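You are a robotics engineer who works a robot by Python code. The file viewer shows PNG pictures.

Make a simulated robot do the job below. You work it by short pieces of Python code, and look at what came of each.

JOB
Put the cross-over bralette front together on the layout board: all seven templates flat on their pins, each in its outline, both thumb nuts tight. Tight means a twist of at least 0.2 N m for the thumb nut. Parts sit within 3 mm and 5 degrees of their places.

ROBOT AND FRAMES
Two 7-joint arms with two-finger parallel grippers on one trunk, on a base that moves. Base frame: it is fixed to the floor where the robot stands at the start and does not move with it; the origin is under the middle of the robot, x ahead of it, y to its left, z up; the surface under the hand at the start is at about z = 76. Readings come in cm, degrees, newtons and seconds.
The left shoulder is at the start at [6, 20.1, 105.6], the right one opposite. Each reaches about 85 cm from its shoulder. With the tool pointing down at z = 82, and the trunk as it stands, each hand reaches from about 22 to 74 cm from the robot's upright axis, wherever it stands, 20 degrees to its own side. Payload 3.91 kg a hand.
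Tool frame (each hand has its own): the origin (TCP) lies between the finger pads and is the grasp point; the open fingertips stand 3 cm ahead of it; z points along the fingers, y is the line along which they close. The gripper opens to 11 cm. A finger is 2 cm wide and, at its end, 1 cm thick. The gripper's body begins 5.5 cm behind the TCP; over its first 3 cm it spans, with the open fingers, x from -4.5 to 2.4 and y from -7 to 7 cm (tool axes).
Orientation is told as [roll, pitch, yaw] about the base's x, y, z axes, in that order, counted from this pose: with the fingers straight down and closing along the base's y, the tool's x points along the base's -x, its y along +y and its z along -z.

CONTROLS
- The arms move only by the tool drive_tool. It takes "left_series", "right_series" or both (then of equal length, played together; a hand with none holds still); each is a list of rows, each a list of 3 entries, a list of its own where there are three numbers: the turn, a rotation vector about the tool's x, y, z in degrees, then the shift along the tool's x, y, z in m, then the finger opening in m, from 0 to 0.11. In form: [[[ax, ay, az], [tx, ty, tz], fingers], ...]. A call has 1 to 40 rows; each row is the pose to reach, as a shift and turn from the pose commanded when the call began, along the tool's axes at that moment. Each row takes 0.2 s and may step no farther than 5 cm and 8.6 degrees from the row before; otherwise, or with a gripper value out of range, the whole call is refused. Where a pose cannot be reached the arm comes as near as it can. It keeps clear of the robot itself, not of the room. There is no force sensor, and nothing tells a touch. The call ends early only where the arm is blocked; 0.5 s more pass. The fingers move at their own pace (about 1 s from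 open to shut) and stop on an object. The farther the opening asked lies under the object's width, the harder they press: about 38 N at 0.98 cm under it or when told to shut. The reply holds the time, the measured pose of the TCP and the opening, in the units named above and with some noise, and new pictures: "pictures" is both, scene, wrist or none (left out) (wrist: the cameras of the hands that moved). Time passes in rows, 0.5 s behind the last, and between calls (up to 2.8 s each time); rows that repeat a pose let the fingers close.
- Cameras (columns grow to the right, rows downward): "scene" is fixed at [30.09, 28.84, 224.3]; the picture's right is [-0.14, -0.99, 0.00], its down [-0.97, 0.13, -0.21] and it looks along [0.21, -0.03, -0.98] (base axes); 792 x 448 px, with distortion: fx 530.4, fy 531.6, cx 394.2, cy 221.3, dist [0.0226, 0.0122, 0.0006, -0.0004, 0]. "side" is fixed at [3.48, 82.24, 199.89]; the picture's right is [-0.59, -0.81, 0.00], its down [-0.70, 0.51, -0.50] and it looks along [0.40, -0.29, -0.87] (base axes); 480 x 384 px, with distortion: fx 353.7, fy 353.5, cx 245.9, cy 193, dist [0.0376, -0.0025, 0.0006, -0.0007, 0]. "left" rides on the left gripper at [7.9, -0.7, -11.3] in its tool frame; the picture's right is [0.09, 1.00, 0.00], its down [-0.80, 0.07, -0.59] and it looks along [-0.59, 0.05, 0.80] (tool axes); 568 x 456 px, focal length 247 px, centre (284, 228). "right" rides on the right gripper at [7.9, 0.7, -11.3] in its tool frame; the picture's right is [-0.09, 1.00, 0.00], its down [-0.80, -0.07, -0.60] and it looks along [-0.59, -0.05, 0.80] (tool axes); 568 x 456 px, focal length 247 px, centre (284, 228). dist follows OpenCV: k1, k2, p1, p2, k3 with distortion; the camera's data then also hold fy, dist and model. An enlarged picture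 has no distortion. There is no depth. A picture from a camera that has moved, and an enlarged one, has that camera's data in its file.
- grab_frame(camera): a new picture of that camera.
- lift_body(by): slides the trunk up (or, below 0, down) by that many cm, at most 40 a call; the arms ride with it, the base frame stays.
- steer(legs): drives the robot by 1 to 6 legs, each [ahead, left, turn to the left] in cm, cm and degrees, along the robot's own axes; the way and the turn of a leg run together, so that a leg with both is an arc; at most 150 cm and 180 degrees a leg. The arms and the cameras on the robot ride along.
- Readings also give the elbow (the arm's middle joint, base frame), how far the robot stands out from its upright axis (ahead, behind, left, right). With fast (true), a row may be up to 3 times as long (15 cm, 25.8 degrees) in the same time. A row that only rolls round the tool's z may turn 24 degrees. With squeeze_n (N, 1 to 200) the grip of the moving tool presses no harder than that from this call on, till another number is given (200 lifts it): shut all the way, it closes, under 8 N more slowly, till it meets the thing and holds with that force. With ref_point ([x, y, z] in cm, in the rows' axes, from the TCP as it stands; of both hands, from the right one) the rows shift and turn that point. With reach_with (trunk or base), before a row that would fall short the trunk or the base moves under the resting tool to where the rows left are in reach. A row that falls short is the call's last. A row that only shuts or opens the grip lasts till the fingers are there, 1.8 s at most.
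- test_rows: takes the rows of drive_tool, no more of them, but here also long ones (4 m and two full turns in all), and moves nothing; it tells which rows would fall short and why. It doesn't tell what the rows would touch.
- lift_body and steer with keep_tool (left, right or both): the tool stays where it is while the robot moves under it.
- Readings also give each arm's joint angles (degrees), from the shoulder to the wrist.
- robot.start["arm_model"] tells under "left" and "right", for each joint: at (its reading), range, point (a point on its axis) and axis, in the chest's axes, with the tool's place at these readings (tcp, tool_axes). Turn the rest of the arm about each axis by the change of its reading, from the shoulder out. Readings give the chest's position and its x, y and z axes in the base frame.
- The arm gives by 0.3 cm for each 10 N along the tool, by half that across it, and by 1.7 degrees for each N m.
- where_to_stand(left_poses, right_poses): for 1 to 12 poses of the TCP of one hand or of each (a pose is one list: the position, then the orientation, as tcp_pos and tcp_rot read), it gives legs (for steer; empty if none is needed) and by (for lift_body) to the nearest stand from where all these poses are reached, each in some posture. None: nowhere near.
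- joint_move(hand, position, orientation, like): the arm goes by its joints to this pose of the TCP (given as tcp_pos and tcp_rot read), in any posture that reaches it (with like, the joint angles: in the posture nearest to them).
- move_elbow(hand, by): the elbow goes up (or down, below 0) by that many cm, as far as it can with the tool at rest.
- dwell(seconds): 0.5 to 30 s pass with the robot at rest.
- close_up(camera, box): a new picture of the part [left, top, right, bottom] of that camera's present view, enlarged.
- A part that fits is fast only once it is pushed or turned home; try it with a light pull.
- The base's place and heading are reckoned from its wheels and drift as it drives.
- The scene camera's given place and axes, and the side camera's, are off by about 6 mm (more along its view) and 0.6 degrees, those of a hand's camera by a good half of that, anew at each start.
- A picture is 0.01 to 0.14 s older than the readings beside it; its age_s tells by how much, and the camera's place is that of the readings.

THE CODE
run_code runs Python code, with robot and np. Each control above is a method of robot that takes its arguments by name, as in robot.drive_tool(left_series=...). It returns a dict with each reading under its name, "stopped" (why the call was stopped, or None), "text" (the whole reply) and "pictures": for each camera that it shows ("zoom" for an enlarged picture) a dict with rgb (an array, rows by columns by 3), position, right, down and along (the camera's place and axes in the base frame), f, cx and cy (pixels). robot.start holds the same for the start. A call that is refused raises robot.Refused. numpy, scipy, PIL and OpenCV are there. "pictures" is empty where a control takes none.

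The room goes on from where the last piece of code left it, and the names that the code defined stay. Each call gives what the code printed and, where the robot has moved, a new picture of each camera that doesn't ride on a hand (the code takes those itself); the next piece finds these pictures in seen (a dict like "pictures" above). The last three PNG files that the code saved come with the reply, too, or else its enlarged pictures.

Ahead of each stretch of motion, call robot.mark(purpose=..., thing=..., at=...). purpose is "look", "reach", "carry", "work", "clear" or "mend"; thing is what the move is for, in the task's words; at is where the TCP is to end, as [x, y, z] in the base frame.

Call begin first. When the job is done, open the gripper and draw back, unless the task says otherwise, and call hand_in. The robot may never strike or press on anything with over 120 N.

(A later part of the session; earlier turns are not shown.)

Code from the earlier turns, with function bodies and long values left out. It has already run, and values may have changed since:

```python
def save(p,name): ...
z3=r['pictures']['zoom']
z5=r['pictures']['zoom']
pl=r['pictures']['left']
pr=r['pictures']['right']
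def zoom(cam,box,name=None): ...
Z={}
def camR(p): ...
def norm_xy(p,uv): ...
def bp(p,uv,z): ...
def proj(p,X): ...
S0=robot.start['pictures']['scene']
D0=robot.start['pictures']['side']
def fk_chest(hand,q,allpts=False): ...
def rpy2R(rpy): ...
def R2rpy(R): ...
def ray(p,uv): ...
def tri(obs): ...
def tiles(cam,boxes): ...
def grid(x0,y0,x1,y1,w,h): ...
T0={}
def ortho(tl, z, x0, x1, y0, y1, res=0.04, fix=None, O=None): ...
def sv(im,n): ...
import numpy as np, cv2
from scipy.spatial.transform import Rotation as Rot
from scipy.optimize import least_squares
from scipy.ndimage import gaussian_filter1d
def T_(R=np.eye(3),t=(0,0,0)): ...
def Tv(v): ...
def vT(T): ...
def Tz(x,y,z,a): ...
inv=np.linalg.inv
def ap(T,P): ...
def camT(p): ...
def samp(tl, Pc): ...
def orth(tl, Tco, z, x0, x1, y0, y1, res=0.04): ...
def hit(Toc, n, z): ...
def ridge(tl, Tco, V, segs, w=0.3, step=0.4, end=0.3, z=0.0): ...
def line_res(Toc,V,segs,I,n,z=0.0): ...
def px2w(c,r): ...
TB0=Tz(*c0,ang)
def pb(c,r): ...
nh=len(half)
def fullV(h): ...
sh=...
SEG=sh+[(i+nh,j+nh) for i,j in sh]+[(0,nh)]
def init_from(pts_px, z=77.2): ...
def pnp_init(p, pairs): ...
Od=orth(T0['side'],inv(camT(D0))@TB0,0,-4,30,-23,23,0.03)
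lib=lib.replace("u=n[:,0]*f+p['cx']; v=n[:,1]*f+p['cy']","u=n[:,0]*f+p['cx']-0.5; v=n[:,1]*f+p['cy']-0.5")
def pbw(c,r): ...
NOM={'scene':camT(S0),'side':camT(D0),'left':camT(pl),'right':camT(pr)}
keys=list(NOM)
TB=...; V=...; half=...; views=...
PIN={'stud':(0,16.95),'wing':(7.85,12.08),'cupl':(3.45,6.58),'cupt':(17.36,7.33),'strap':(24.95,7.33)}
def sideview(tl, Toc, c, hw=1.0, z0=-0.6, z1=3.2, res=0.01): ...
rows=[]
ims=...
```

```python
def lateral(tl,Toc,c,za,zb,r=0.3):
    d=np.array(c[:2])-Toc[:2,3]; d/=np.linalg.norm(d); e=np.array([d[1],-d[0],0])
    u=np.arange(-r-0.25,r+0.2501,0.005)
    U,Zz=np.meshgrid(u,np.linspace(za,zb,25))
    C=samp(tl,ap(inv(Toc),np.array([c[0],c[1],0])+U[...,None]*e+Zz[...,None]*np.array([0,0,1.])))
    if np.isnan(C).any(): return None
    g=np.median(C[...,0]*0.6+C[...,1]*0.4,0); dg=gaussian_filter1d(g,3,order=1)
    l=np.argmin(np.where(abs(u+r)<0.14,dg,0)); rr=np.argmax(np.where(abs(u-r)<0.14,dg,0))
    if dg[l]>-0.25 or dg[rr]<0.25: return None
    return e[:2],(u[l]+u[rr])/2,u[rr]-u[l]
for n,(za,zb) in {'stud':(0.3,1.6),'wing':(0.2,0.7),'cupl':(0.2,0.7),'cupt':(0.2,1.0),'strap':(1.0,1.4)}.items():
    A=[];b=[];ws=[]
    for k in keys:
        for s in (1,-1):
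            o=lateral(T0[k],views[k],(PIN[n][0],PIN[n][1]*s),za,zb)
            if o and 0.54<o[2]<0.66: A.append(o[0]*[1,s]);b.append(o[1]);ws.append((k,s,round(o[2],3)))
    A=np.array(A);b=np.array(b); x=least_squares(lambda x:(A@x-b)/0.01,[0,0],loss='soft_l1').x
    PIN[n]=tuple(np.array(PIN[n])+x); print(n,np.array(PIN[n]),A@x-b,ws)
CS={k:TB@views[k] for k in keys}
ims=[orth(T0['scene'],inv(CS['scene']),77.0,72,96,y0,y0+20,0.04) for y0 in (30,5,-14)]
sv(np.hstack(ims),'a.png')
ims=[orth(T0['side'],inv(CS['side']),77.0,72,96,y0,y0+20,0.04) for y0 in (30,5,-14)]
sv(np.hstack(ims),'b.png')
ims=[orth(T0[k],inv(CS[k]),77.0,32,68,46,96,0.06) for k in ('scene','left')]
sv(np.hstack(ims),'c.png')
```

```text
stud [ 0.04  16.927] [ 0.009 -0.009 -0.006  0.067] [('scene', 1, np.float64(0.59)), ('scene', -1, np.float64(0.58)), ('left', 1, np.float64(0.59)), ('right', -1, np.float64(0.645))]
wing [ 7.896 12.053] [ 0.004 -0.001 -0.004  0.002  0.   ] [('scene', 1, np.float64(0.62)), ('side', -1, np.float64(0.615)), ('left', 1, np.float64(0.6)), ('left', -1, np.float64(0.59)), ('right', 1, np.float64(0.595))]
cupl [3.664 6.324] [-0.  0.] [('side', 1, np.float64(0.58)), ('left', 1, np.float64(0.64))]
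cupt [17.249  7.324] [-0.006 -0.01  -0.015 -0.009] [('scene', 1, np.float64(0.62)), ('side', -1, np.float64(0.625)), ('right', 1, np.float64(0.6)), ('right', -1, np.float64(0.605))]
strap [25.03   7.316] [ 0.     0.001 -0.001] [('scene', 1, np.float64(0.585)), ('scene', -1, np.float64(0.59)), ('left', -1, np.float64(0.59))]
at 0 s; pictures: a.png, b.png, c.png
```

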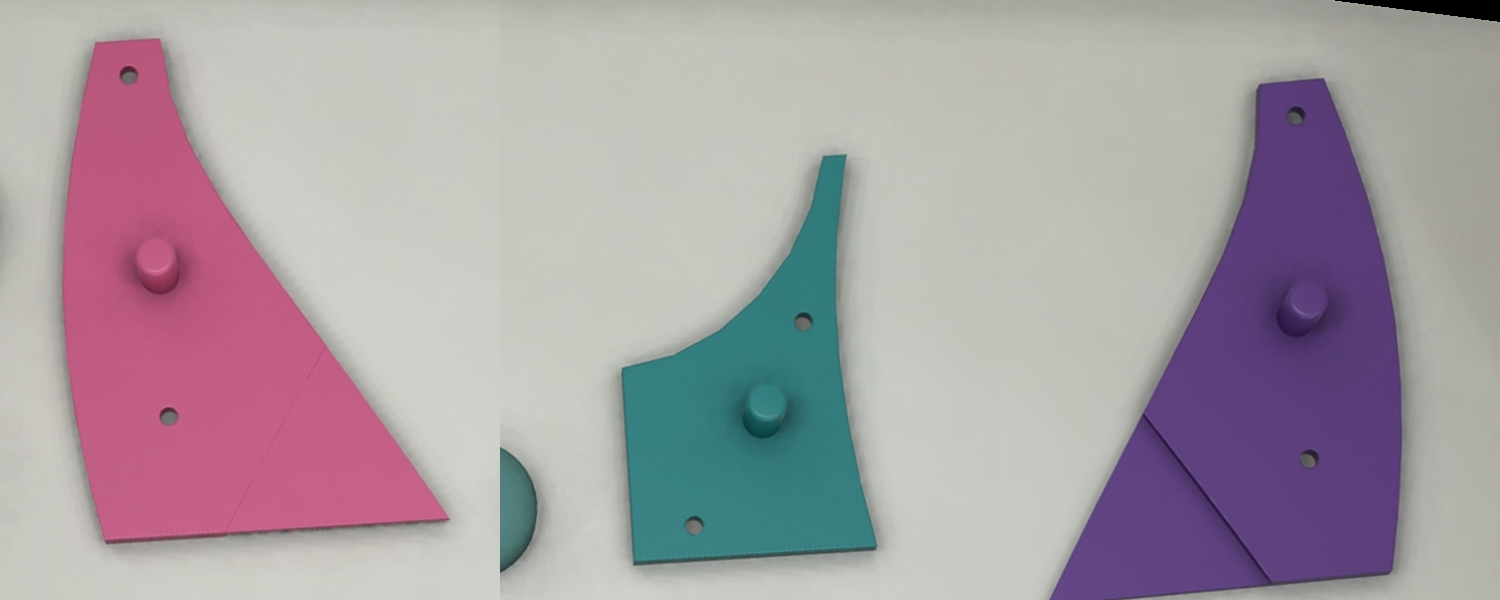

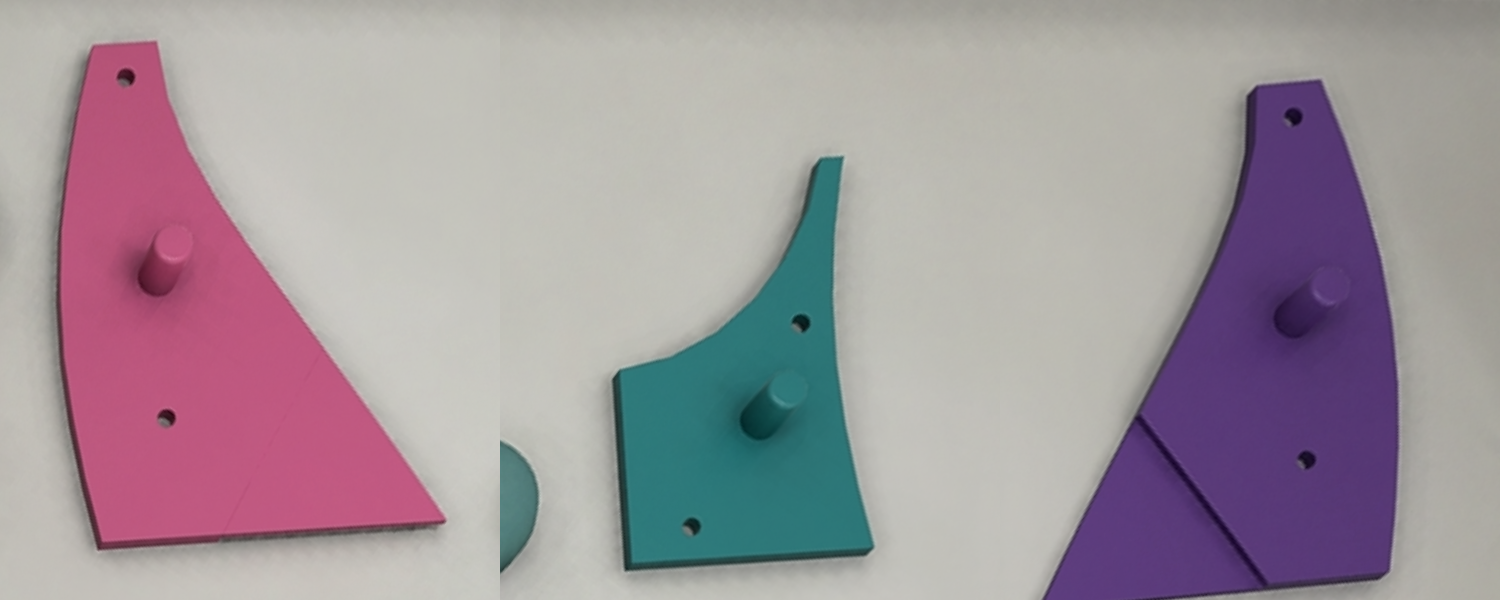

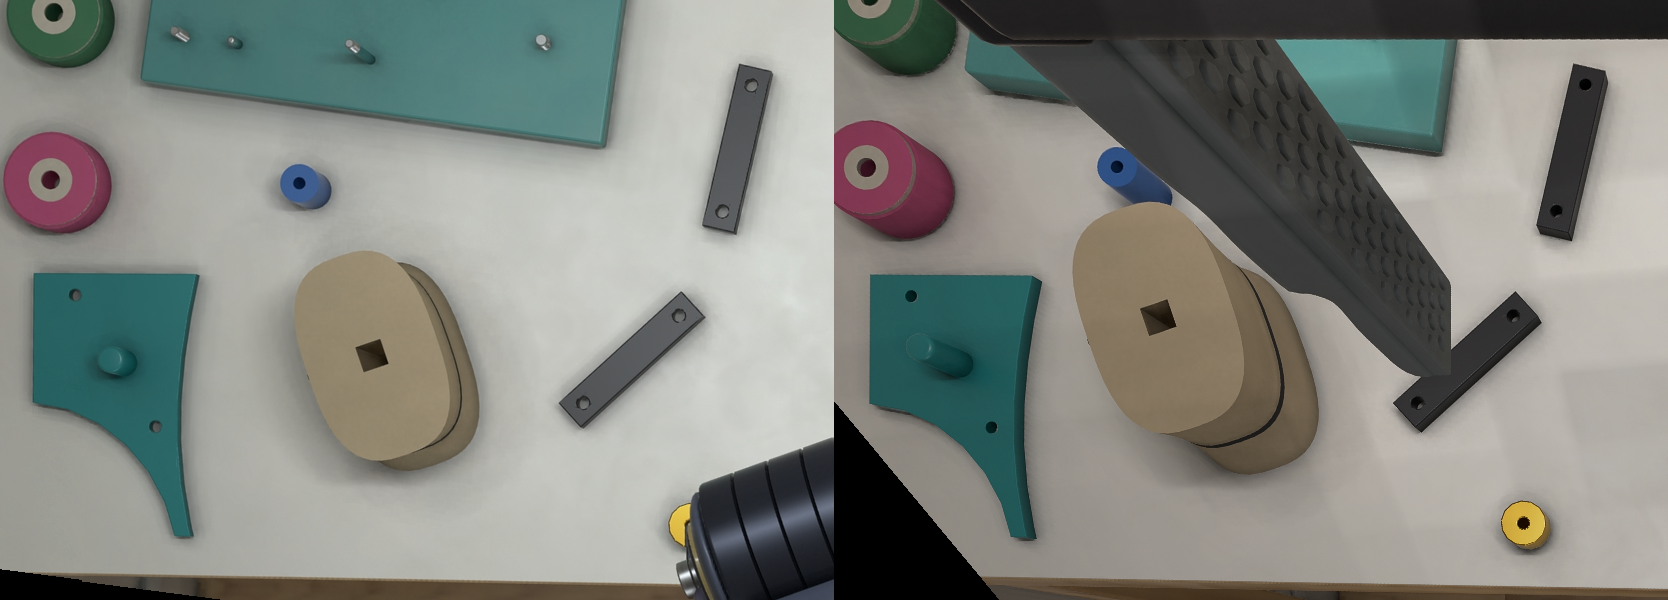

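```python
lib2=r'''
def model_samples(m,step=0.4,nh=20,end=0.2):
    Pg=m['poly']; P=[];N=[];K=[]
    area=np.sum(Pg[:,0]*np.roll(Pg[:,1],-1)-Pg[:,1]*np.roll(Pg[:,0],-1)); sg=np.sign(area)
    for i in range(len(Pg)):
        a,b=Pg[i],Pg[(i+1)%len(Pg)];L=np.linalg.norm(b-a);t=(b-a)/L
        if i in m.get('skip',()) or L<2*end: continue
        for s in np.linspace(end,L-end,max(2,int(L/step))): P.append(a+t*s);N.append(sg*np.array([t[1],-t[0]]));K.append(i)
    for j,(c,r) in enumerate(m['holes']):
        for th in np.arange(nh)*2*np.pi/nh:
            e=np.array([np.cos(th),np.sin(th)]);P.append(np.array(c)+r*e);N.append(-e);K.append(-1-j)
    return np.array(P),np.array(N),np.array(K)
def colour_ok(c,kind):
    r,g,b=c
    if kind=='pink': return r>1.45*g and r>b*1.15 and b>g*1.05
    if kind=='purple': return b>1.45*g and r>1.12*g
    if kind=='teal': return g>1.45*r and b>1.35*r
    if kind=='black': return max(c)<135 and max(c)-min(c)<22
    if kind=='brass': return r>1.35*b and g>1.2*b
    return True
def edges(tl,Tco,m,w=0.2,step=0.4,sig=0.015,thr=5.0,z=None):
    P,N,K=model_samples(m,step); z=m['t'] if z is None else z
    Tn=np.c_[N[:,1],-N[:,0]]; ds=0.005
    o=np.arange(-w-0.06,w+0.0601,ds); tt=np.linspace(-1,1,5)[None,:]*np.where(K<0,0.03,0.1)[:,None]
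    G=P[:,None,None]+N[:,None,None]*o[None,:,None,None]+Tn[:,None,None]*tt[:,None,:,None]
    C=samp(tl,ap(Tco,np.concatenate([G,np.full(G.shape[:-1]+(1,),z)],-1))).mean(2)
    keep=[];off=[]
    for k in range(len(P)):
        c=C[k]
        if np.isnan(c).any() or not colour_ok(c[:8].mean(0),m['kind']): continue
        g=np.linalg.norm(gaussian_filter1d(c,sig/ds,axis=0,order=1),axis=1)*(sig/ds)*2.5
        pk=[i for i in range(10,len(o)-10) if g[i]>=g[i-1] and g[i]>g[i+1] and g[i]>max(thr,0.22*g.max())]
        if not pk: continue
        i=pk[0]; keep.append(k); off.append(o[i]+ds*0.5*(g[i-1]-g[i+1])/(g[i-1]-2*g[i]+g[i+1]))
    keep=np.array(keep,int)
    if not len(keep): return keep,np.zeros((0,3))
    Q=P[keep]+N[keep]*np.array(off)[:,None]; n=ap(Tco,np.c_[Q,np.full(len(Q),z)])
    return K[keep],n/n[:,2:]
def edge_res(Toc,m,K,n):
    Q=hit(Toc,n,m['t'])[:,:2]; Pg=m['poly']; out=np.zeros(len(K)); e=K>=0
    sg=np.sign(np.sum(Pg[:,0]*np.roll(Pg[:,1],-1)-Pg[:,1]*np.roll(Pg[:,0],-1)))
    a=Pg[K[e]];b=Pg[(K[e]+1)%len(Pg)];t=b-a;t/=np.linalg.norm(t,axis=1)[:,None]
    out[e]=sg*((Q[e]-a)[:,0]*t[:,1]-(Q[e]-a)[:,1]*t[:,0])
    for j,(c,r) in enumerate(m['holes']):
        h=K==-1-j; out[h]=r-np.linalg.norm(Q[h]-c,axis=1)
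    return out
def overlay(tl,Tco,m,res=0.03,pad=1.0,pts=None,box=None):
    Pg=m['poly'];x0,y0=Pg.min(0)-pad;x1,y1=Pg.max(0)+pad
    if box is not None: x0,x1,y0,y1=box
    im=orth(tl,Tco,m['t'],x0,x1,y0,y1,res).copy()
    f=lambda P:np.round(np.c_[(y1-P[:,1])/res,(x1-P[:,0])/res]*16).astype(np.int32)
    cv2.polylines(im,[f(Pg)],True,(255,255,0),1,cv2.LINE_AA,4)
    for c,r in m['holes']: cv2.circle(im,tuple(int(v) for v in f(np.array([c]))[0]),int(r/res*16),(255,255,0),1,cv2.LINE_AA,4)
    if 'knob' in m: cv2.circle(im,tuple(int(v) for v in f(np.array([m['knob']]))[0]),int(0.8/res*16),(255,255,0),1,cv2.LINE_AA,4)
    if pts is not None:
        for p in f(hit(inv(Tco),pts,m['t'])): cv2.circle(im,(int(p[0]),int(p[1])),20,(255,0,0),-1,cv2.LINE_AA,4)
    return im
def hcat(ims):
    H=max(i.shape[0] for i in ims); return np.hstack([np.pad(i,((0,H-i.shape[0]),(0,4),(0,0))) for i in ims])
def vcat(ims):
    W=max(i.shape[1] for i in ims); return np.vstack([np.pad(i,((0,4),(0,W-i.shape[1]),(0,0))) for i in ims])
'''
open('lib2.py','w').write(lib2); exec(lib2)
# cupl by hand-read lateral offsets
PIN['cupl']=(3.45,6.58); A=[];b=[]
for k,s,o in (('left',1,-0.045),('left',-1,-0.06),('right',1,0.075)):
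    d=np.array([3.45,6.58*s])-views[k][:2,3]; d/=np.linalg.norm(d); A.append(np.array([d[1],-d[0]])*[1,s]); b.append(o)
x=np.linalg.lstsq(np.array(A),np.array(b),rcond=None)[0]; PIN['cupl']=tuple(np.array(PIN['cupl'])+x); print(PIN['cupl'],np.array(A)@x-b)
PIN['stud']=(0.02,16.93)
k=19.437/19.6
cupP=np.array([half[8],half[9],half[10],half[11],half[12],half[13],half[14],[-1.25,-4.39]]+[np.array(pb(*p))*k for p in [(448,1042),(433,960),(421,875),(414,790),(414,705),(422,620),(437,534)]]+[half[7]])
wingP=np.array([[-1.25,19.44]]+[half[i] for i in range(16,24)]+[np.array(pb(*p))*k for p in [(415,618),(407,705),(407,790),(413,875),(425,960),(441,1042)]])
def mirror(m,kind): 
    o=dict(m); o['poly']=m['poly']*[1,-1]; o['holes']=[(np.array(c)*[1,-1],r) for c,r in m['holes']]; o['kind']=kind
    if 'knob' in m: o['knob']=np.array(m['knob'])*[1,-1]
    return o
MD={}
MD['pink']=dict(poly=cupP,holes=[(np.array(PIN['cupt']),0.36),(np.array(PIN['cupl']),0.36)],t=0.6,kind='pink')
MD['purple']=mirror(MD['pink'],'purple'); MD['purple']['skip']=(5,6,7)
MD['wingA']=dict(poly=wingP,holes=[(np.array(PIN['wing']),0.36),(np.array(PIN['stud']),0.36)],t=0.6,kind='teal')
MD['wingB']=mirror(MD['wingA'],'teal')
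MD['strap1']=dict(poly=np.array([[5,1],[5,-1],[-5,-1],[-5,1.]]),holes=[(np.array([3.89,0]),0.36),(np.array([-3.89,0]),0.36)],t=0.6,kind='black')
MD['strap2']=MD['strap1']
MD['band']=dict(poly=np.array([[1.24,19.44],[1.24,-19.44],[-1.24,-19.44],[-1.24,19.44]]),holes=[(np.array([0,16.93]),0.36),(np.array([0,-16.93]),0.36)],t=0.6,kind='black')
def from2(m,w0,w1,z):
    a,b=m['holes'][0][0],m['holes'][1][0]; w0=np.array(w0);w1=np.array(w1)
    an=np.degrees(np.arctan2(*(w1-w0)[::-1])-np.arctan2(*(b-a)[::-1])); T=Tz(0,0,z,an); T[:2,3]=(w0+w1)/2-ap(T,[*((a+b)/2),0])[:2]; 
    print('spacing',np.linalg.norm(w1-w0),np.linalg.norm(b-a)); return T
PT={}
g=lambda c,r,y1:(96-0.04*r,y1-0.04*c)
PT['pink']=from2(MD['pink'],g(129,75,50),g(169,417,50),76.4)
PT['wingA']=from2(MD['wingA'],g(303,322,25),g(194,525,25),76.4)
PT['purple']=from2(MD['purple'],g(296,115,6),g(309,459,6),76.4)
g=lambda c,r:(68-0.06*r,96-0.06*c)
PT['wingB']=from2(MD['wingB'],g(155,426),g(75,295),76.4)
PT['strap1']=from2(MD['strap1'],g(751,85),g(722,211),76.4)
PT['strap2']=from2(MD['strap2'],g(679,316),g(583,403),76.4)
def fit_part(name,vs,T,free_z=True,ws=(0.25,0.12,0.08),sig=0.025,sg=0.02,verbose=True):
    m=MD[name]
    for w in ws:
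        Ms=[edges(tl,inv(C)@T,m,w=w,sig=sig) for tl,C in vs]
        def f(x):
            Tn=T@Tz(*x); return np.concatenate([edge_res(inv(Tn)@C,m,*M)/sg for (tl,C),M in zip(vs,Ms)]+[[x[2]/(1 if free_z else 1e-4)]])
        T=T@Tz(*least_squares(f,np.zeros(4),loss='cauchy').x)
    if verbose:
        for (tl,C),M in zip(vs,Ms):
            e=edge_res(inv(T)@C,m,*M); print('  ',name,len(e),'med',np.median(e[M[0]>=0]).round(3),'mad',np.median(abs(e)).round(3),'holes',[np.median(e[M[0]==-1-j]).round(3) for j in range(len(m['holes'])) if (M[0]==-1-j).any()])
    return T,Ms
ims=[]
for n in PT:
    vs=[(T0[k],CS[k]) for k in ('scene','side')]
    PT[n],Ms=fit_part(n,vs,PT[n]); print(n,vT(PT[n]))
    ims.append(overlay(T0['scene'],inv(CS['scene'])@PT[n],MD[n],pts=Ms[0][1]))
sv(hcat(ims[:3]),'a.png'); sv(hcat(ims[3:]),'b.png')
```

```text
(np.float64(3.517161267198486), np.float64(6.566938619605855)) [-0.001 -0.006 -0.007]
spacing 13.77324943504619 13.752845216492359
spacing 9.216506930502472 9.263574940903894
spacing 13.769822075829453 13.752845216492359
spacing 9.209755697085562 9.263574940903894
spacing 7.757654284640423 7.78
spacing 7.773416237408109 7.78
   pink 179 med 0.004 mad 0.014 holes [np.float64(-0.016), np.float64(-0.023)]
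   pink 179 med 0.006 mad 0.008 holes [np.float64(-0.001), np.float64(-0.006)]
pink [76.344 36.497 76.136  0.     0.     3.642]
   wingA 152 med -0.007 mad 0.013 holes [np.float64(-0.001), np.float64(-0.015)]
   wingA 152 med 0.003 mad 0.012 holes [np.float64(-0.009), np.float64(0.002)]
wingA [76.15   0.306 76.147  0.     0.     3.695]
   purple 114 med -0.022 mad 0.022 holes [np.float64(-0.02), np.float64(-0.01)]
   purple 114 med -0.001 mad 0.013 holes [np.float64(-0.001), np.float64(-0.003)]
purple [73.636 -0.212 76.163  0.     0.     5.314]
   wingB 152 med -0.02 mad 0.028 holes [np.float64(-0.01), np.float64(-0.017)]
   wingB 144 med -0.016 mad 0.021 holes [np.float64(-0.038), np.float64(-0.015)]
wingB [ 50.264  74.687  76.172   0.      0.    179.548]
   strap1 99 med -0.027 mad 0.053 holes [np.float64(-0.06), np.float64(-0.055)]
   strap1 99 med -0.041 mad 0.029 holes [np.float64(-0.012), np.float64(-0.03)]
strap1 [ 59.106  51.829  76.441   0.      0.    -12.88 ]
   strap2 99 med -0.056 mad 0.054 holes [np.float64(-0.024), np.float64(-0.034)]
   strap2 100 med -0.034 mad 0.031 holes [np.float64(-0.017), np.float64(-0.028)]
strap2 [ 46.512  58.114  76.274   0.      0.    -47.675]
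at 0 s; pictures: a.png, b.png
```

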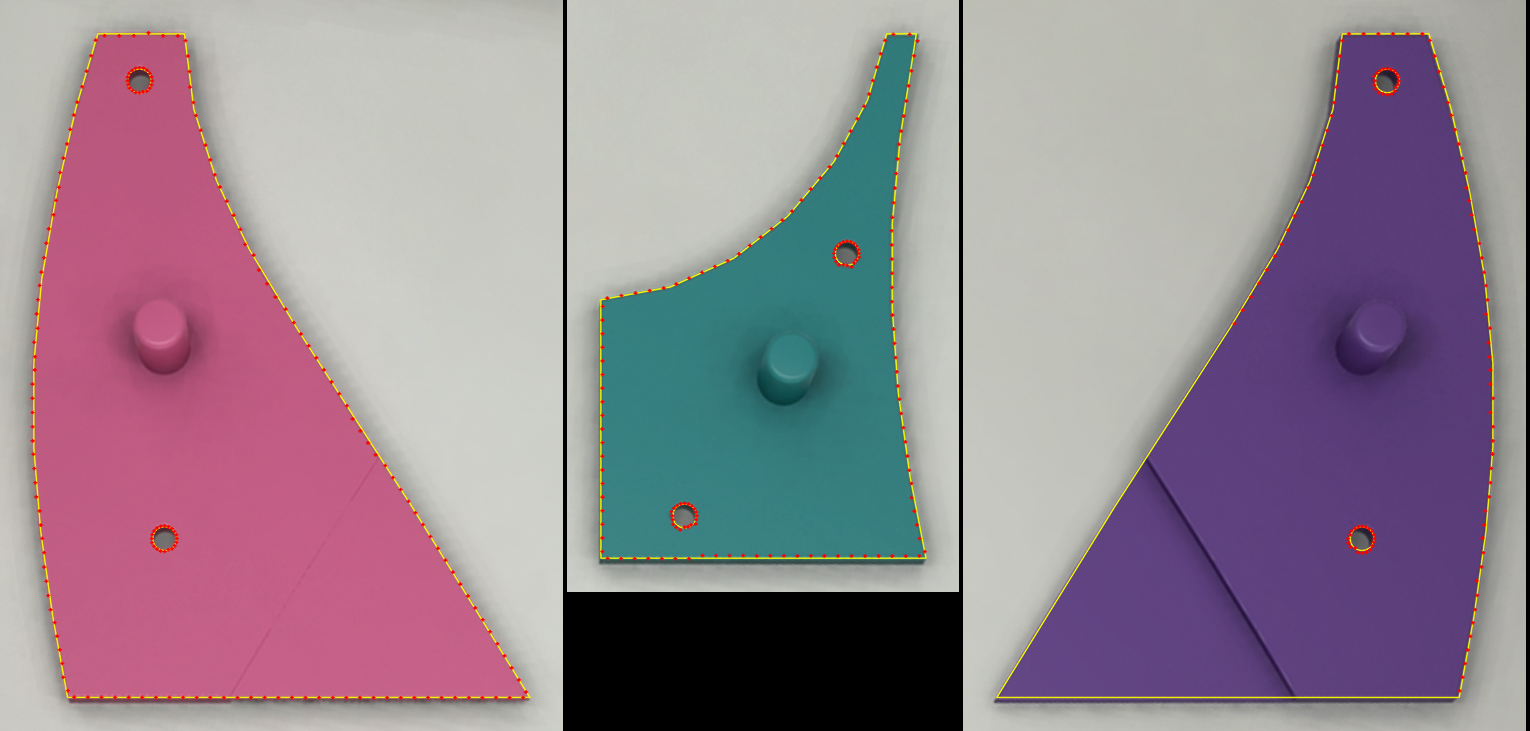

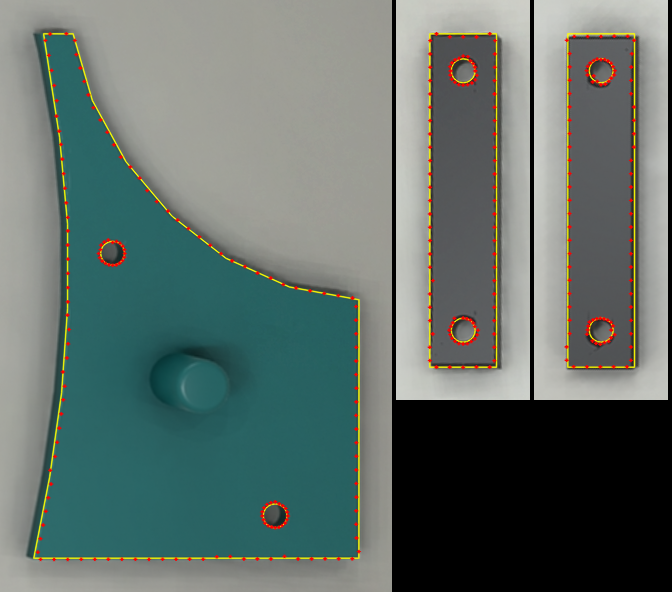

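```python
MD['pink']['knob']=np.array([9.3,6.57]); MD['purple']['knob']=np.array([9.3,-6.57])
MD['wingA']['knob']=np.array([4.15,13.95]); MD['wingB']['knob']=np.array([4.15,-13.95])
ims=[]
for n,k in (('pink','side'),('pink','scene'),('purple','side'),('wingA','side'),('wingB','left'),('wingB','scene')):
    ims.append(sideview(T0[k],inv(PT[n])@CS[k],MD[n]['knob'],hw=1.3,z0=-1.5,z1=5.5,res=0.0125))
sv(hcat(ims),'a.png')
# nuts
def brass_c(tl,C,z,c,hw=2.2,res=0.01):
    im=orth(tl,inv(C),z,c[0]-hw,c[0]+hw,c[1]-hw,c[1]+hw,res).copy(); h=int(hw/res)
    cv2.line(im,(h,0),(h,2*h),(255,0,0),1);cv2.line(im,(0,h),(2*h,h),(255,0,0),1); return im
NUT={'near':np.array([36.6,54.65]),'far':np.array([76.5,108.0])}
ims=[brass_c(T0[k],CS[k],77.4,NUT['near']) for k in ('scene','side','left')]
ims2=[brass_c(T0[k],CS[k],77.4,NUT['far']) for k in ('scene','side','left')]
sv(vcat([hcat(ims),hcat(ims2)]),'b.png')
sv(vcat([orth(T0[k],inv(CS[k]),76.75,46,56,-68,-20,0.035) for k in ('scene','side','right')]),'c.png')
```

```text
at 0 s; pictures: a.png, b.png, c.png
```

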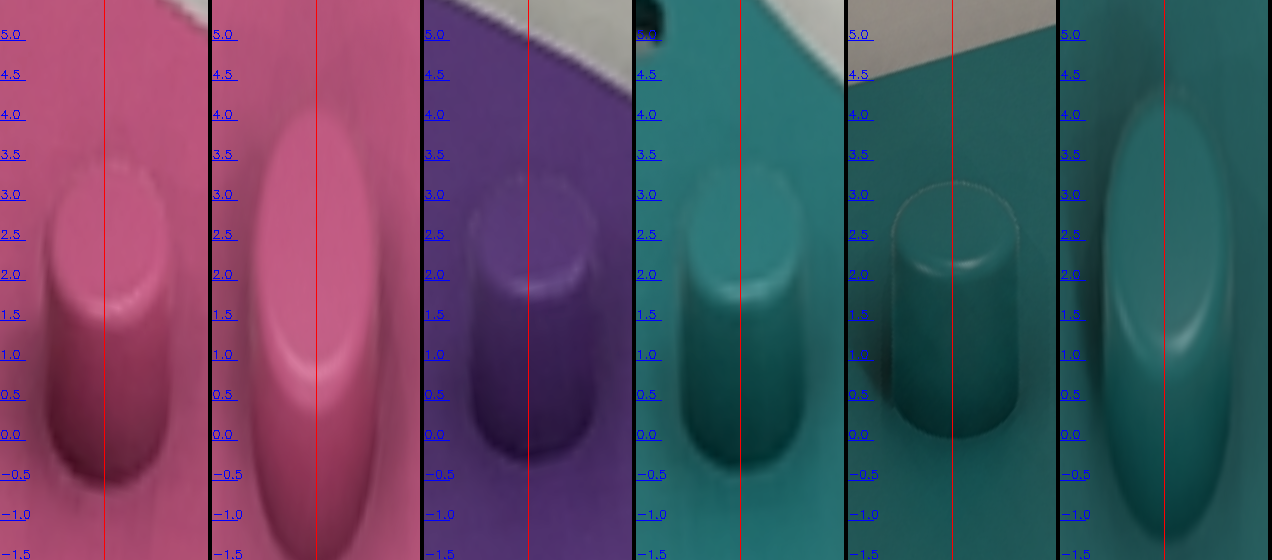

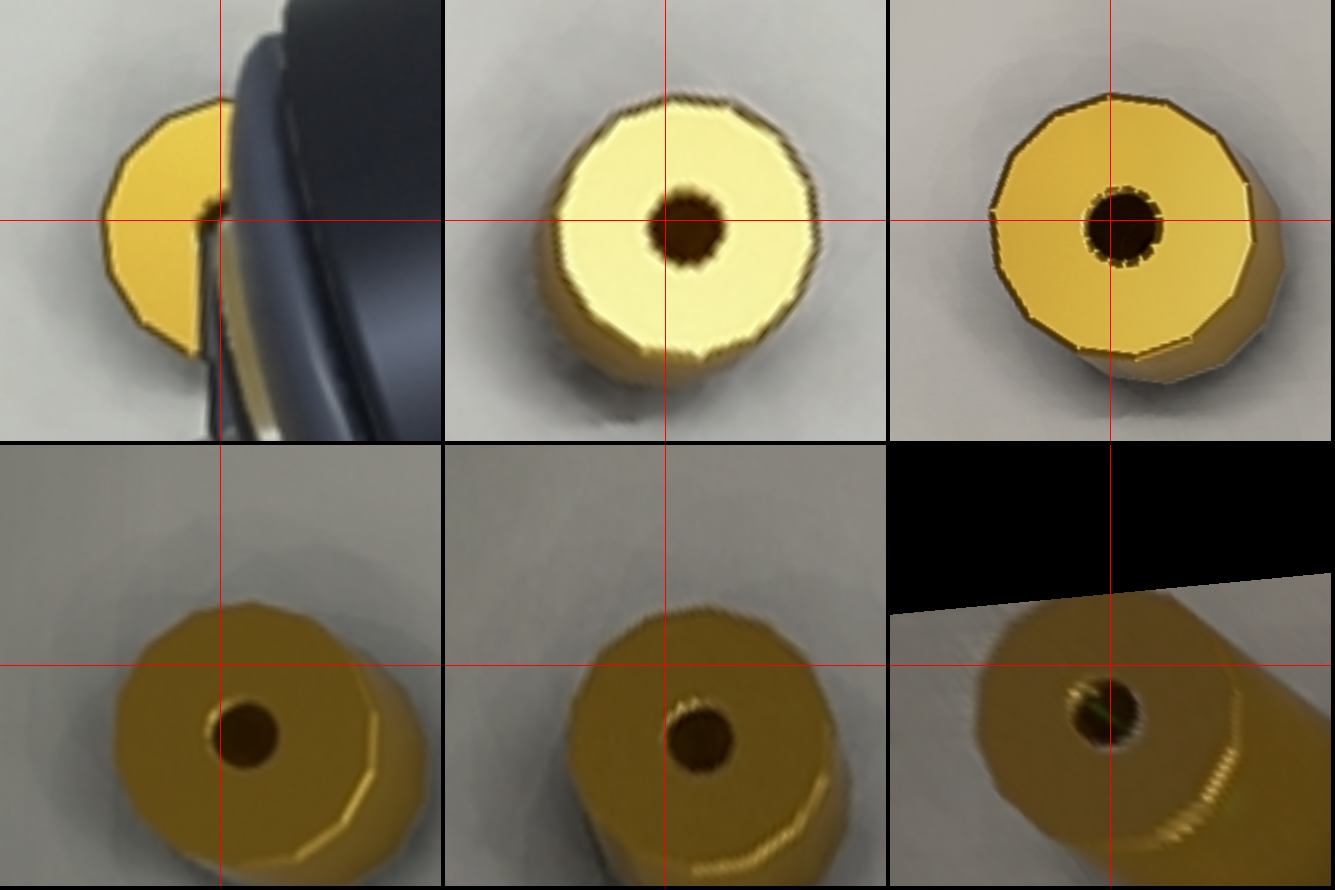

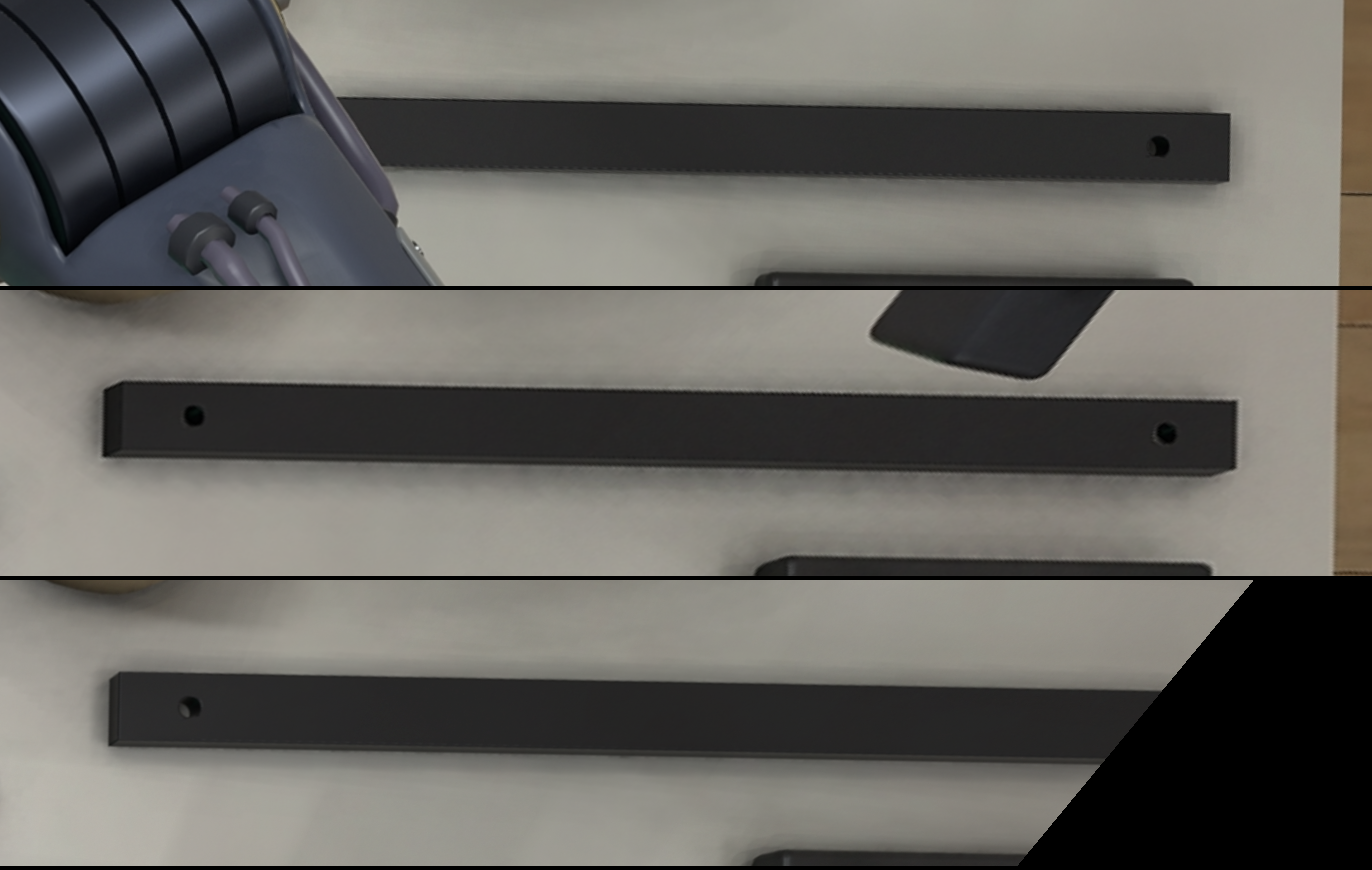

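```python
MD['pink']['knob']=np.array([9.28,6.55]); MD['purple']['knob']=np.array([9.28,-6.55])
MD['wingA']['knob']=np.array([4.15,13.93]); MD['wingB']['knob']=np.array([4.15,-13.93])
PT['band']=from2(MD['band'],(56-0.035*(707-580),-20-0.035*190),(56-0.035*147,-20-0.035*1158),76.15)
PT['band'],Ms=fit_part('band',[(T0[k],CS[k]) for k in ('scene','side','right')],PT['band']); print(vT(PT['band']))
def cal(p,k):
    q=dict(p); C=CS[k]; q['position']=C[:3,3]; q['right'],q['down'],q['along']=C[:3,0],C[:3,1],C[:3,2]; return q
Sc,Dc=cal(S0,'scene'),cal(D0,'side')
for n,a,b in [('feeder BL',(104,194),(82,241)),('feeder BR',(265,179),(189,182)),('feeder TL',(63,105),(33,175)),('feeder TR',(237,88),(152,119)),
              ('bust BL',(532,149),(330,106)),('bust TL',(546,57),(317,38)),('bust TR',(711,40),(389,5)),('table FL',(79,357),(107,373))]:
    print(n,tri([(Sc,a),(Dc,b)]))
print('table edge',bp(Sc,[(79,357),(300,331),(560,303),(737,282)],76.15),'back',bp(Sc,[(80,130),(440,90)],76.15))
print('pole',bp(cal(z3,'scene'),(507,312),77.8),[bp(cal(z3,'scene'),(676,268),z) for z in (105,110,115)])
print('chest',[bp(cal(Z['ch_c'],'scene'),(790,97),z) for z in (78,85)])
print('bust bits',tri([(cal(z3,'scene'),(188,135)),(cal(z5,'side'),(114,91))]),tri([(cal(z3,'scene'),(366,334)),(cal(z5,'side'),(297,158))]), bp(cal(z3,'scene'),(355,118),84))
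for n in ('pink','purple','wingA','wingB'): print(n,ap(PT[n],[*MD[n]['knob'],0.6]),ap(TB,[*MD[n]['knob'],0.6]))
zoom('side',[0,130,130,234],'a.png'); zoom('scene',[20,90,240,230],'b.png'); zoom('side',[380,0,480,160],'c.png')
```

```text
spacing 33.887230633381655 33.86
   band 201 med -0.046 mad 0.044 holes [np.float64(-0.004), np.float64(0.001)]
   band 244 med -0.027 mad 0.026 holes [np.float64(0.008), np.float64(-0.02)]
   band 201 med -0.07 mad 0.045 holes [np.float64(0.008)]
[ 51.214 -43.512  76.36    0.      0.     -1.05 ]
feeder BL (array([ 75.655, 101.185,  83.519]), [0.74, 0.74])
feeder BR (array([74.773, 58.291, 82.878]), [0.44, 0.44])
feeder TL (array([ 93.656, 101.091, 102.443]), [0.09, 0.09])
feeder TR (array([ 92.71 ,  59.187, 102.632]), [0.1, 0.1])
bust BL (array([ 76.126, -18.444,  75.809]), [0.33, 0.33])
bust TL (array([ 90.912, -17.267, 103.253]), [0.02, 0.02])
bust TR (array([ 90.268, -59.291, 101.902]), [0.27, 0.27])
table FL (array([ 34.235, 112.997,  75.711]), [0.22, 0.22])
table edge [[ 34.395 112.9    76.15 ]
 [ 33.258  53.971  76.15 ]
 [ 31.541 -17.775  76.15 ]
 [ 31.121 -66.93   76.15 ]] back [[ 98.882 111.939  76.15 ]
 [ 98.102   5.788  76.15 ]]
pole [ 40.95  -53.863  77.8  ] [array([ 40.713, -53.017, 105.   ]), array([ 40.273, -49.588, 110.   ]), array([ 39.832, -46.158, 115.   ])]
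chest [array([17.267, -8.147, 78.   ]), array([17.887, -6.382, 85.   ])]
bust bits (array([ 61.789, -24.059,  82.867]), [0.03, 0.03]) (array([ 40.454, -38.842,  79.24 ]), [0.05, 0.05]) [ 61.094 -40.163  84.   ]
pink [85.19  43.623 76.736] [48.705 15.816 78.812]
purple [83.483 -5.874 76.763] [48.318  2.722 78.812]
wingA [79.394 14.475 76.747] [43.795 23.345 78.812]
wingB [46.224 88.649 76.772] [42.973 -4.503 78.812]
at 0 s; pictures: a.png, b.png, c.png
```

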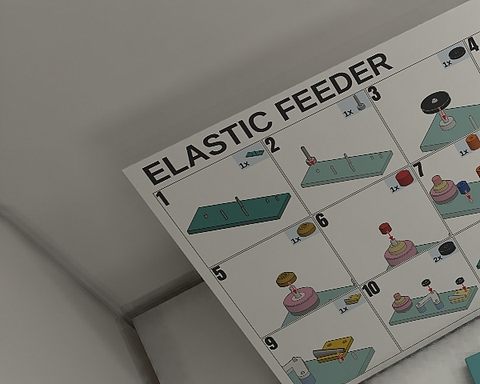

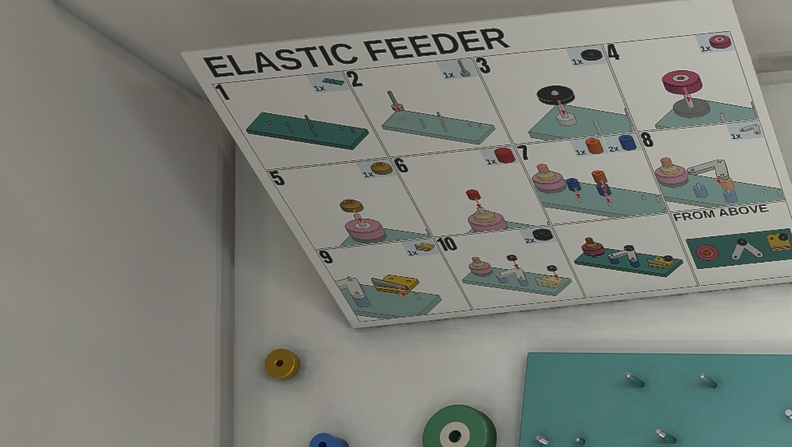

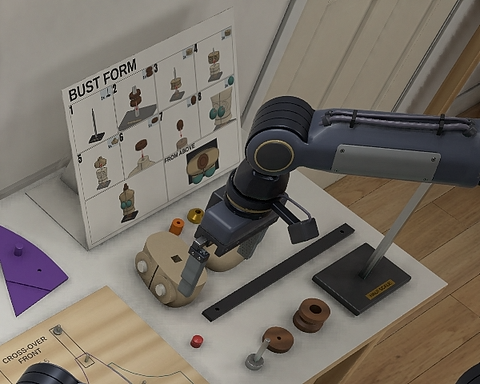

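```python
lib3=r'''
from scipy.spatial.transform import Slerp
def poseT(pos,rpy): return T_(rpy2R(rpy),pos)
def Tpose(T): return np.r_[T[:3,3],R2rpy(T[:3,:3])]
LAST={}; LOG=[]
def note_r(r):
    for k,v in r.items():
        if k not in('pictures','text'): LAST[k]=v
    LOG.append({k:v for k,v in r.items() if k not in('pictures',)})
    return r
def meas(h): return poseT(LAST[h+'_tcp_pos'],LAST[h+'_tcp_rot'])
def brief(r=None,hands=('left','right')):
    if r is not None and r.get('stopped'): print('STOPPED',r['stopped'])
    print('t',LAST['time'],'base',LAST['robot x, y, heading'],'chest',LAST['chest position'])
    for h in hands: print(' ',h,LAST[h+'_tcp_pos'],LAST[h+'_tcp_rot'],'open',LAST[h+'_opening'],'q',LAST[h+'_joint angles'],'elb',LAST[h+'_elbow'])
def path(Ts,v=22.,w=38.,blend=4.,acc=45.,nrows=None):
    # key poses -> poses at 0.2 s; v,w per segment (cm/s, deg/s); corners rounded by blend cm
    n=len(Ts)-1; v=np.broadcast_to(v,(n,)).astype(float); w=np.broadcast_to(w,(n,)).astype(float); bl=np.broadcast_to(blend,(max(n-1,1),)).astype(float)
    Ps=np.array([T[:3,3] for T in Ts]); Rs=Rot.from_matrix([T[:3,:3] for T in Ts]); sl=Slerp(np.arange(n+1),Rs)
    Ln=np.linalg.norm(np.diff(Ps,axis=0),axis=1); An=np.degrees((Rs[:-1].inv()*Rs[1:]).magnitude()); Le=np.maximum(np.maximum(Ln,An*0.3),1e-4)
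    pos=lambda u:np.array([np.interp(u,np.arange(n+1),Ps[:,i]) for i in range(3)]).T
    U=np.linspace(0,n,n*400+1); P=pos(U); Uo=U.copy()
    for i in range(1,n):
        a=min(bl[i-1]/Le[i-1],0.5 if i>1 else 0.9); b=min(bl[i-1]/Le[i],0.5 if i<n-1 else 0.9)
        k=np.nonzero((U>i-a)&(U<i+b))[0]
        if len(k)<3: continue
        t=np.where(U[k]<i,0.5*(U[k]-(i-a))/a,0.5+0.5*(U[k]-i)/b)[:,None]
        P[k]=(1-t)**2*pos([i-a])+2*t*(1-t)*Ps[i]+t**2*pos([i+b])
    R=sl(np.clip(Uo,0,n)); dl=np.linalg.norm(np.diff(P,axis=0),axis=1); da=np.degrees((R[:-1].inv()*R[1:]).magnitude())
    ds=np.maximum(np.maximum(dl,da*0.3),1e-7); seg=np.minimum(U[:-1].astype(int),n-1)
    vm=ds/np.maximum(np.maximum(dl/v[seg],da/w[seg]),1e-9); vv=np.r_[0,np.minimum(vm[:-1],vm[1:]),0]
    for i in range(len(ds)): vv[i+1]=min(vv[i+1],np.sqrt(vv[i]**2+2*acc*ds[i]))
    for i in range(len(ds))[::-1]: vv[i]=min(vv[i],np.sqrt(vv[i+1]**2+2*acc*ds[i]))
    t=np.r_[0,np.cumsum(2*ds/(vv[:-1]+vv[1:]+1e-9))]; N=max(1,int(np.ceil(t[-1]/0.2-1e-6)))
    if nrows: N=max(N,nrows)
    ts=np.linspace(0,t[-1],N+1)[1:]; uu=np.interp(ts,t,Uo)
    return [T_(sl(min(u,n)).as_matrix(),[np.interp(x,t,P[:,i]) for i in range(3)]) for u,x in zip(uu,ts)]
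GR={'left':11.,'right':11.}
def rows(T0_,seq):
    out=[]
    for T,g in seq:
        d=vT(inv(T0_)@T); out.append([[float(x) for x in d[3:]],[float(x)/100 for x in d[:3]],float(g)/100])
    return out
def wg(Ts,g): return [(T,g) for T in Ts]
def drive(test=False,**kw):
    # kw: left=(T_now,seq), right=(T_now,seq), other args
    a={}; hs=[h for h in('left','right') if h in kw]; N=max(len(kw[h][1]) for h in hs)
    for h in hs:
        Tn,seq=kw.pop(h); seq=list(seq)+[seq[-1]]*(N-len(seq)); a[h+'_series']=rows(Tn,seq)
    if test:
        r=robot.test_rows(**a); print(N,'rows:',r['text']); return r
    r=note_r(robot.drive_tool(**a,**kw)); LOG[-1]['rows']=a
    for h in hs: GR[h]=a[h+'_series'][-1][2]*100
    brief(r,hs); return r
def up(T,dz): T=T.copy(); T[2,3]+=dz; return T
def knob_grasp(Tp,m,pitch,yaw,gap=0.25):
    K=ap(Tp,[*m['knob'],0.6]); R=rpy2R([0,-pitch,yaw]); th=np.radians(pitch); fw=np.array([np.cos(np.radians(yaw)),np.sin(np.radians(yaw)),0])
    F=K+np.array([0,0,gap+np.sin(th)])+fw*np.tan(th)*0.8
    return T_(R,F-3*R[:,2])
def shot(h,boxes=None):
    if boxes is None: boxes=[[x,y,x+190,y+152] for y in (0,125) for x in (20,189,358)]
    full=robot.grab_frame(camera=h)['pictures'][h]
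    return dict(h=h,full=full,tl=[full]+[zoom(h,b) for b in boxes],C=camT(full),T=meas(h),base=list(LAST['robot x, y, heading']),time=LAST['time'])
'''
open('lib3.py','w').write(lib3); exec(lib3)
note_r(robot.start)
X0={h:inv(meas(h))@NOM[h] for h in('left','right')}
print({h:vT(X0[h]) for h in X0})
robot.mark(purpose='reach',thing='purple and pink cup templates',at=[56.4,10.9,110.4])
r=note_r(robot.steer(legs=[[12,15,0]])); brief(r); print(r['text'])
```

```text
{'left': array([  7.77 ,  -0.71 , -11.275, -29.575, -27.03 ,  81.856]), 'right': array([  7.701,   0.717, -11.364, -27.771, -30.206,  91.364])}
t 1.6 base [12.21, 15.18, -0.8] chest [12.21, 15.03, 105.58]
  left [45.67, 56.3, 106.46] [0.0, 0.1, -0.3] open 11.01 q [23.8, -0.8, -0.9, 102.6, -19.3, 70.5, -19.5] elb [17.68, 46.62, 137.46]
  right [56.25, 10.55, 110.49] [0.0, 0.0, -0.2] open 11.0 q [-42.5, 28.5, -15.6, 83.6, -10.5, 78.6, 31.1] elb [29.82, -4.86, 137.07]
time: 1.6
left_tcp_pos: [45.67, 56.3, 106.46]
left_tcp_rot: [0.0, 0.1, -0.3]
left_opening: 11.01
left_joint angles: [23.8, -0.8, -0.9, 102.6, -19.3, 70.5, -19.5]
left_elbow: [17.68, 46.62, 137.46]
right_tcp_pos: [56.25, 10.55, 110.49]
right_tcp_rot: [0.0, 0.0, -0.2]
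right_opening: 11.0
right_joint angles: [-42.5, 28.5, -15.6, 83.6, -10.5, 78.6, 31.1]
right_elbow: [29.82, -4.86, 137.07]
trunk travel left (down, up): [-50.0, 9.0]
robot x, y, heading: [12.21, 15.18, -0.8]
stands out: [49.3, 28.7, 48.3, 29.9]
chest position: [12.21, 15.03, 105.58]
chest axes: [[1.0, -0.0049, -0.0006], [0.0049, 1.0, 0.0003], [0.0006, -0.0003, 1.0]]
at 2 s; pictures: scene, side
```

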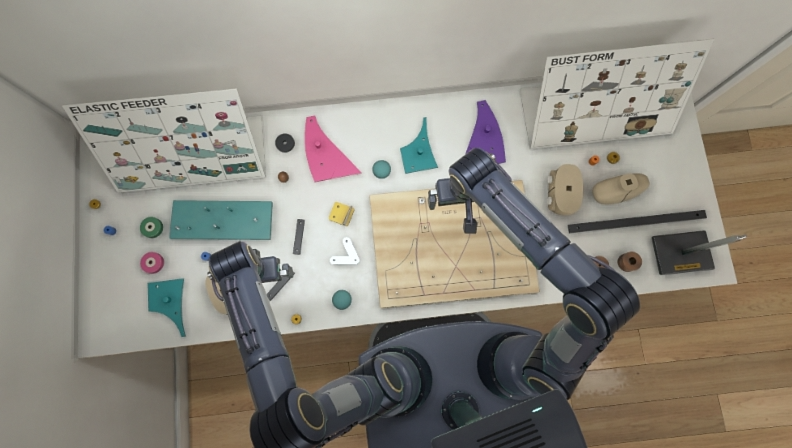

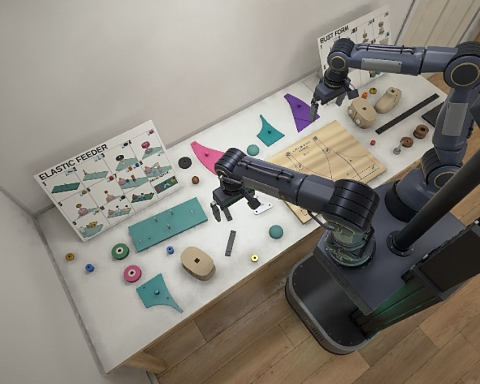

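```python
SH=[]
for h in('left','right'):
    s=shot(h); SH.append(s); print(h,vT(inv(s['T'])@s['C']))
sv(hcat([SH[0]['full']['rgb'],SH[1]['full']['rgb']]),'a.png')
G={}
G['purple']=knob_grasp(PT['purple'],MD['purple'],15,3)
G['pink']=knob_grasp(PT['pink'],MD['pink'],15,7)
for n,h in(('purple','right'),('pink','left')):
    Tp=TB@inv(PT[n])@G[n]; print(n,Tpose(G[n]),Tpose(Tp))
    seq=wg([up(G[n],6),G[n],up(G[n],7),up(Tp,5),Tp],4)
    r=drive(test=True,**{h:(meas(h),seq)})
print(r.keys())
```

```text
left [  7.836  -0.671 -11.376 -29.577 -27.109  81.86 ]
right [  7.782   0.663 -11.34  -27.654 -30.207  91.729]
purple [ 82.921  -5.903  80.169   0.    -15.      3.   ] [ 47.758   2.761  82.218   0.    -15.     -4.006]
5 rows: every row is in reach
pink [ 84.632  43.554  80.143   0.    -15.      7.   ] [ 48.143  15.8    82.218   0.    -15.      1.666]
5 rows: every row is in reach
dict_keys(['stopped', 'text', 'every row is in reach', 'pictures'])
at 2 s; pictures: scene, side, a.png
```

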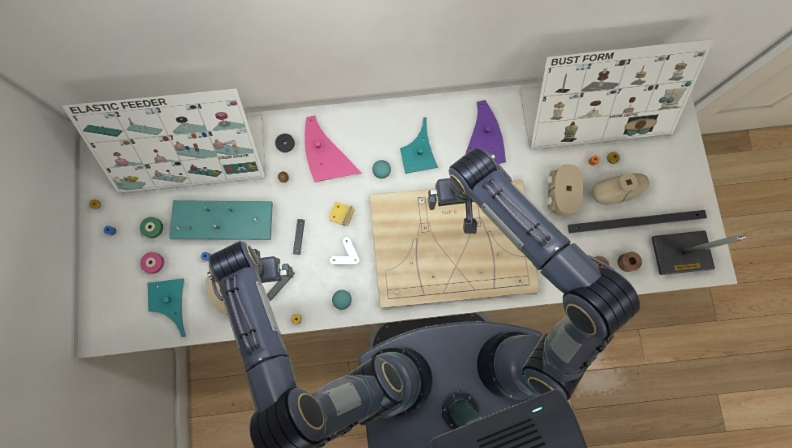

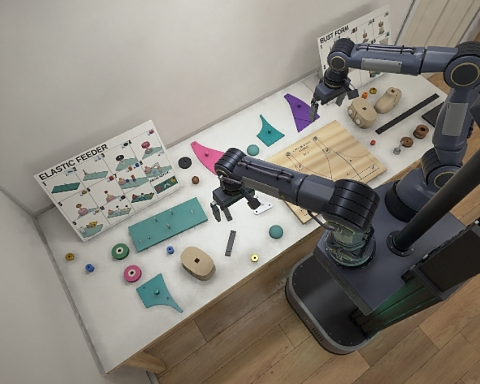

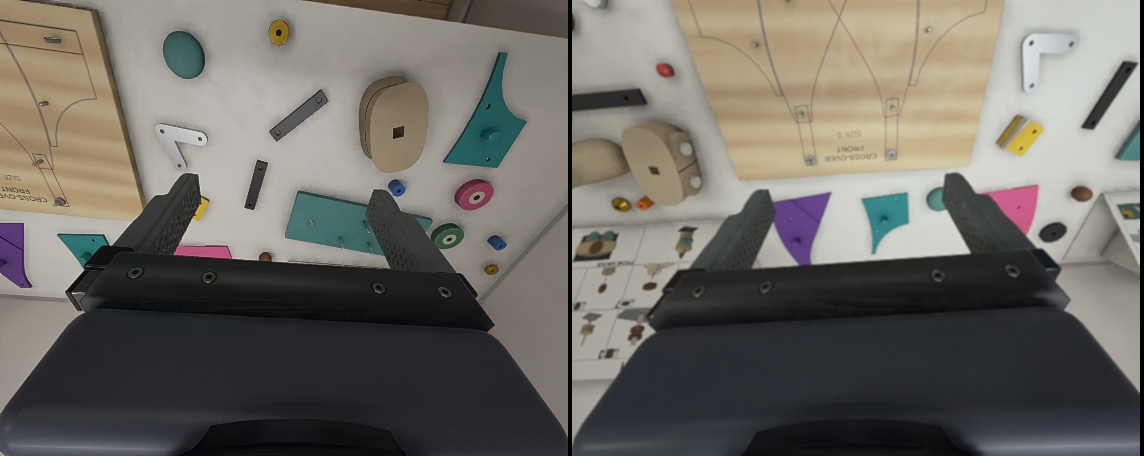

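```python
lib4=r'''
def loc_board(s,Toc,ws=(0.5,0.25,0.1,0.08),segs=None,prior=(1,1,1,1,1,1),verbose=True):
    segs=SEG if segs is None else segs; T0_=Toc.copy(); x=np.zeros(6)
    for w in ws:
        I,n=ridge(s['tl'],inv(Toc),V,segs,w=w,step=0.3)
        sg=max(0.008,w*0.12) if w>0.1 else 0.008
        o=least_squares(lambda v: np.r_[line_res(T0_@Tv(v),V,segs,I,n)/sg,v/np.array(prior)],x,loss='cauchy'); x=o.x; Toc=T0_@Tv(x)
    e=line_res(Toc,V,segs,I,n)
    if verbose: print('  board: n',len(I),'inl',int((abs(e)<0.025).sum()),'mad',np.median(abs(e)).round(4),'shift',x)
    return Toc,(I,n)
def loc_part(s,name,Toc,ws=(0.3,0.15,0.08,0.06),prior=(1,1,1,1,1,1),sig=0.015,verbose=True,m=None,thr=5.0):
    m=MD[name] if m is None else m; T0_=Toc.copy(); x=np.zeros(6)
    for w in ws:
        K,n=edges(s['tl'],inv(Toc),m,w=w,step=0.25,sig=sig,thr=thr)
        sg=max(0.01,w*0.15) if w>0.1 else 0.01
        o=least_squares(lambda v: np.r_[edge_res(Tv(v)@T0_,m,K,n)/sg,v/np.array(prior)],x,loss='cauchy'); x=o.x; Toc=Tv(x)@T0_
    e=edge_res(Toc,m,K,n)
    if verbose: print('  ',name,'n',len(K),'inl',int((abs(e)<0.03).sum()),'mad',np.median(abs(e)).round(4),'holes',[(int((K==-1-j).sum()),float(np.median(e[K==-1-j]).round(3))) for j in range(len(m['holes'])) if (K==-1-j).any()],'shift',x)
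    return Toc,(K,n)
'''
open('lib4.py','w').write(lib4); exec(lib4)
E={h:inv(NOM[h])@CS[h] for h in('left','right')}
for s in SH:
    h=s['h']; s['Tbc'],s['Mb']=loc_board(s,inv(TB)@s['C']@E[h])
    print(h,'E now',vT(inv(s['C'])@TB@s['Tbc']),'E before',vT(E[h]),'drift',vT(s['C']@E[h]@inv(s['Tbc'])@inv(TB)))
    print('   board in odom',vT(s['C']@E[h]@inv(s['Tbc'])))
```

```text
board: n 187 inl 180 mad 0.0072 shift [-0.146 -0.087  0.027  0.26  -0.051 -0.072]
left E now [-0.329 -0.027 -0.144  0.094  0.086 -0.316] E before [-0.182  0.06  -0.172 -0.165  0.138 -0.244] drift [ 0.533  0.386 -0.193  0.106 -0.251 -0.027]
   board in odom [39.43   9.766 78.208  0.11  -0.25  -1.719]
  board: n 364 inl 323 mad 0.0041 shift [-0.117  0.161 -0.035  0.274 -0.012 -0.262]
right E now [ 0.014  0.021 -0.073  0.318 -0.074  0.091] E before [ 0.132 -0.14  -0.038  0.044 -0.063  0.353] drift [ 0.478  0.593 -0.392  0.137 -0.288 -0.205]
   board in odom [39.353  9.809 78.039  0.141 -0.286 -1.897]
at 2 s; pictures: none, as the robot has not moved
```

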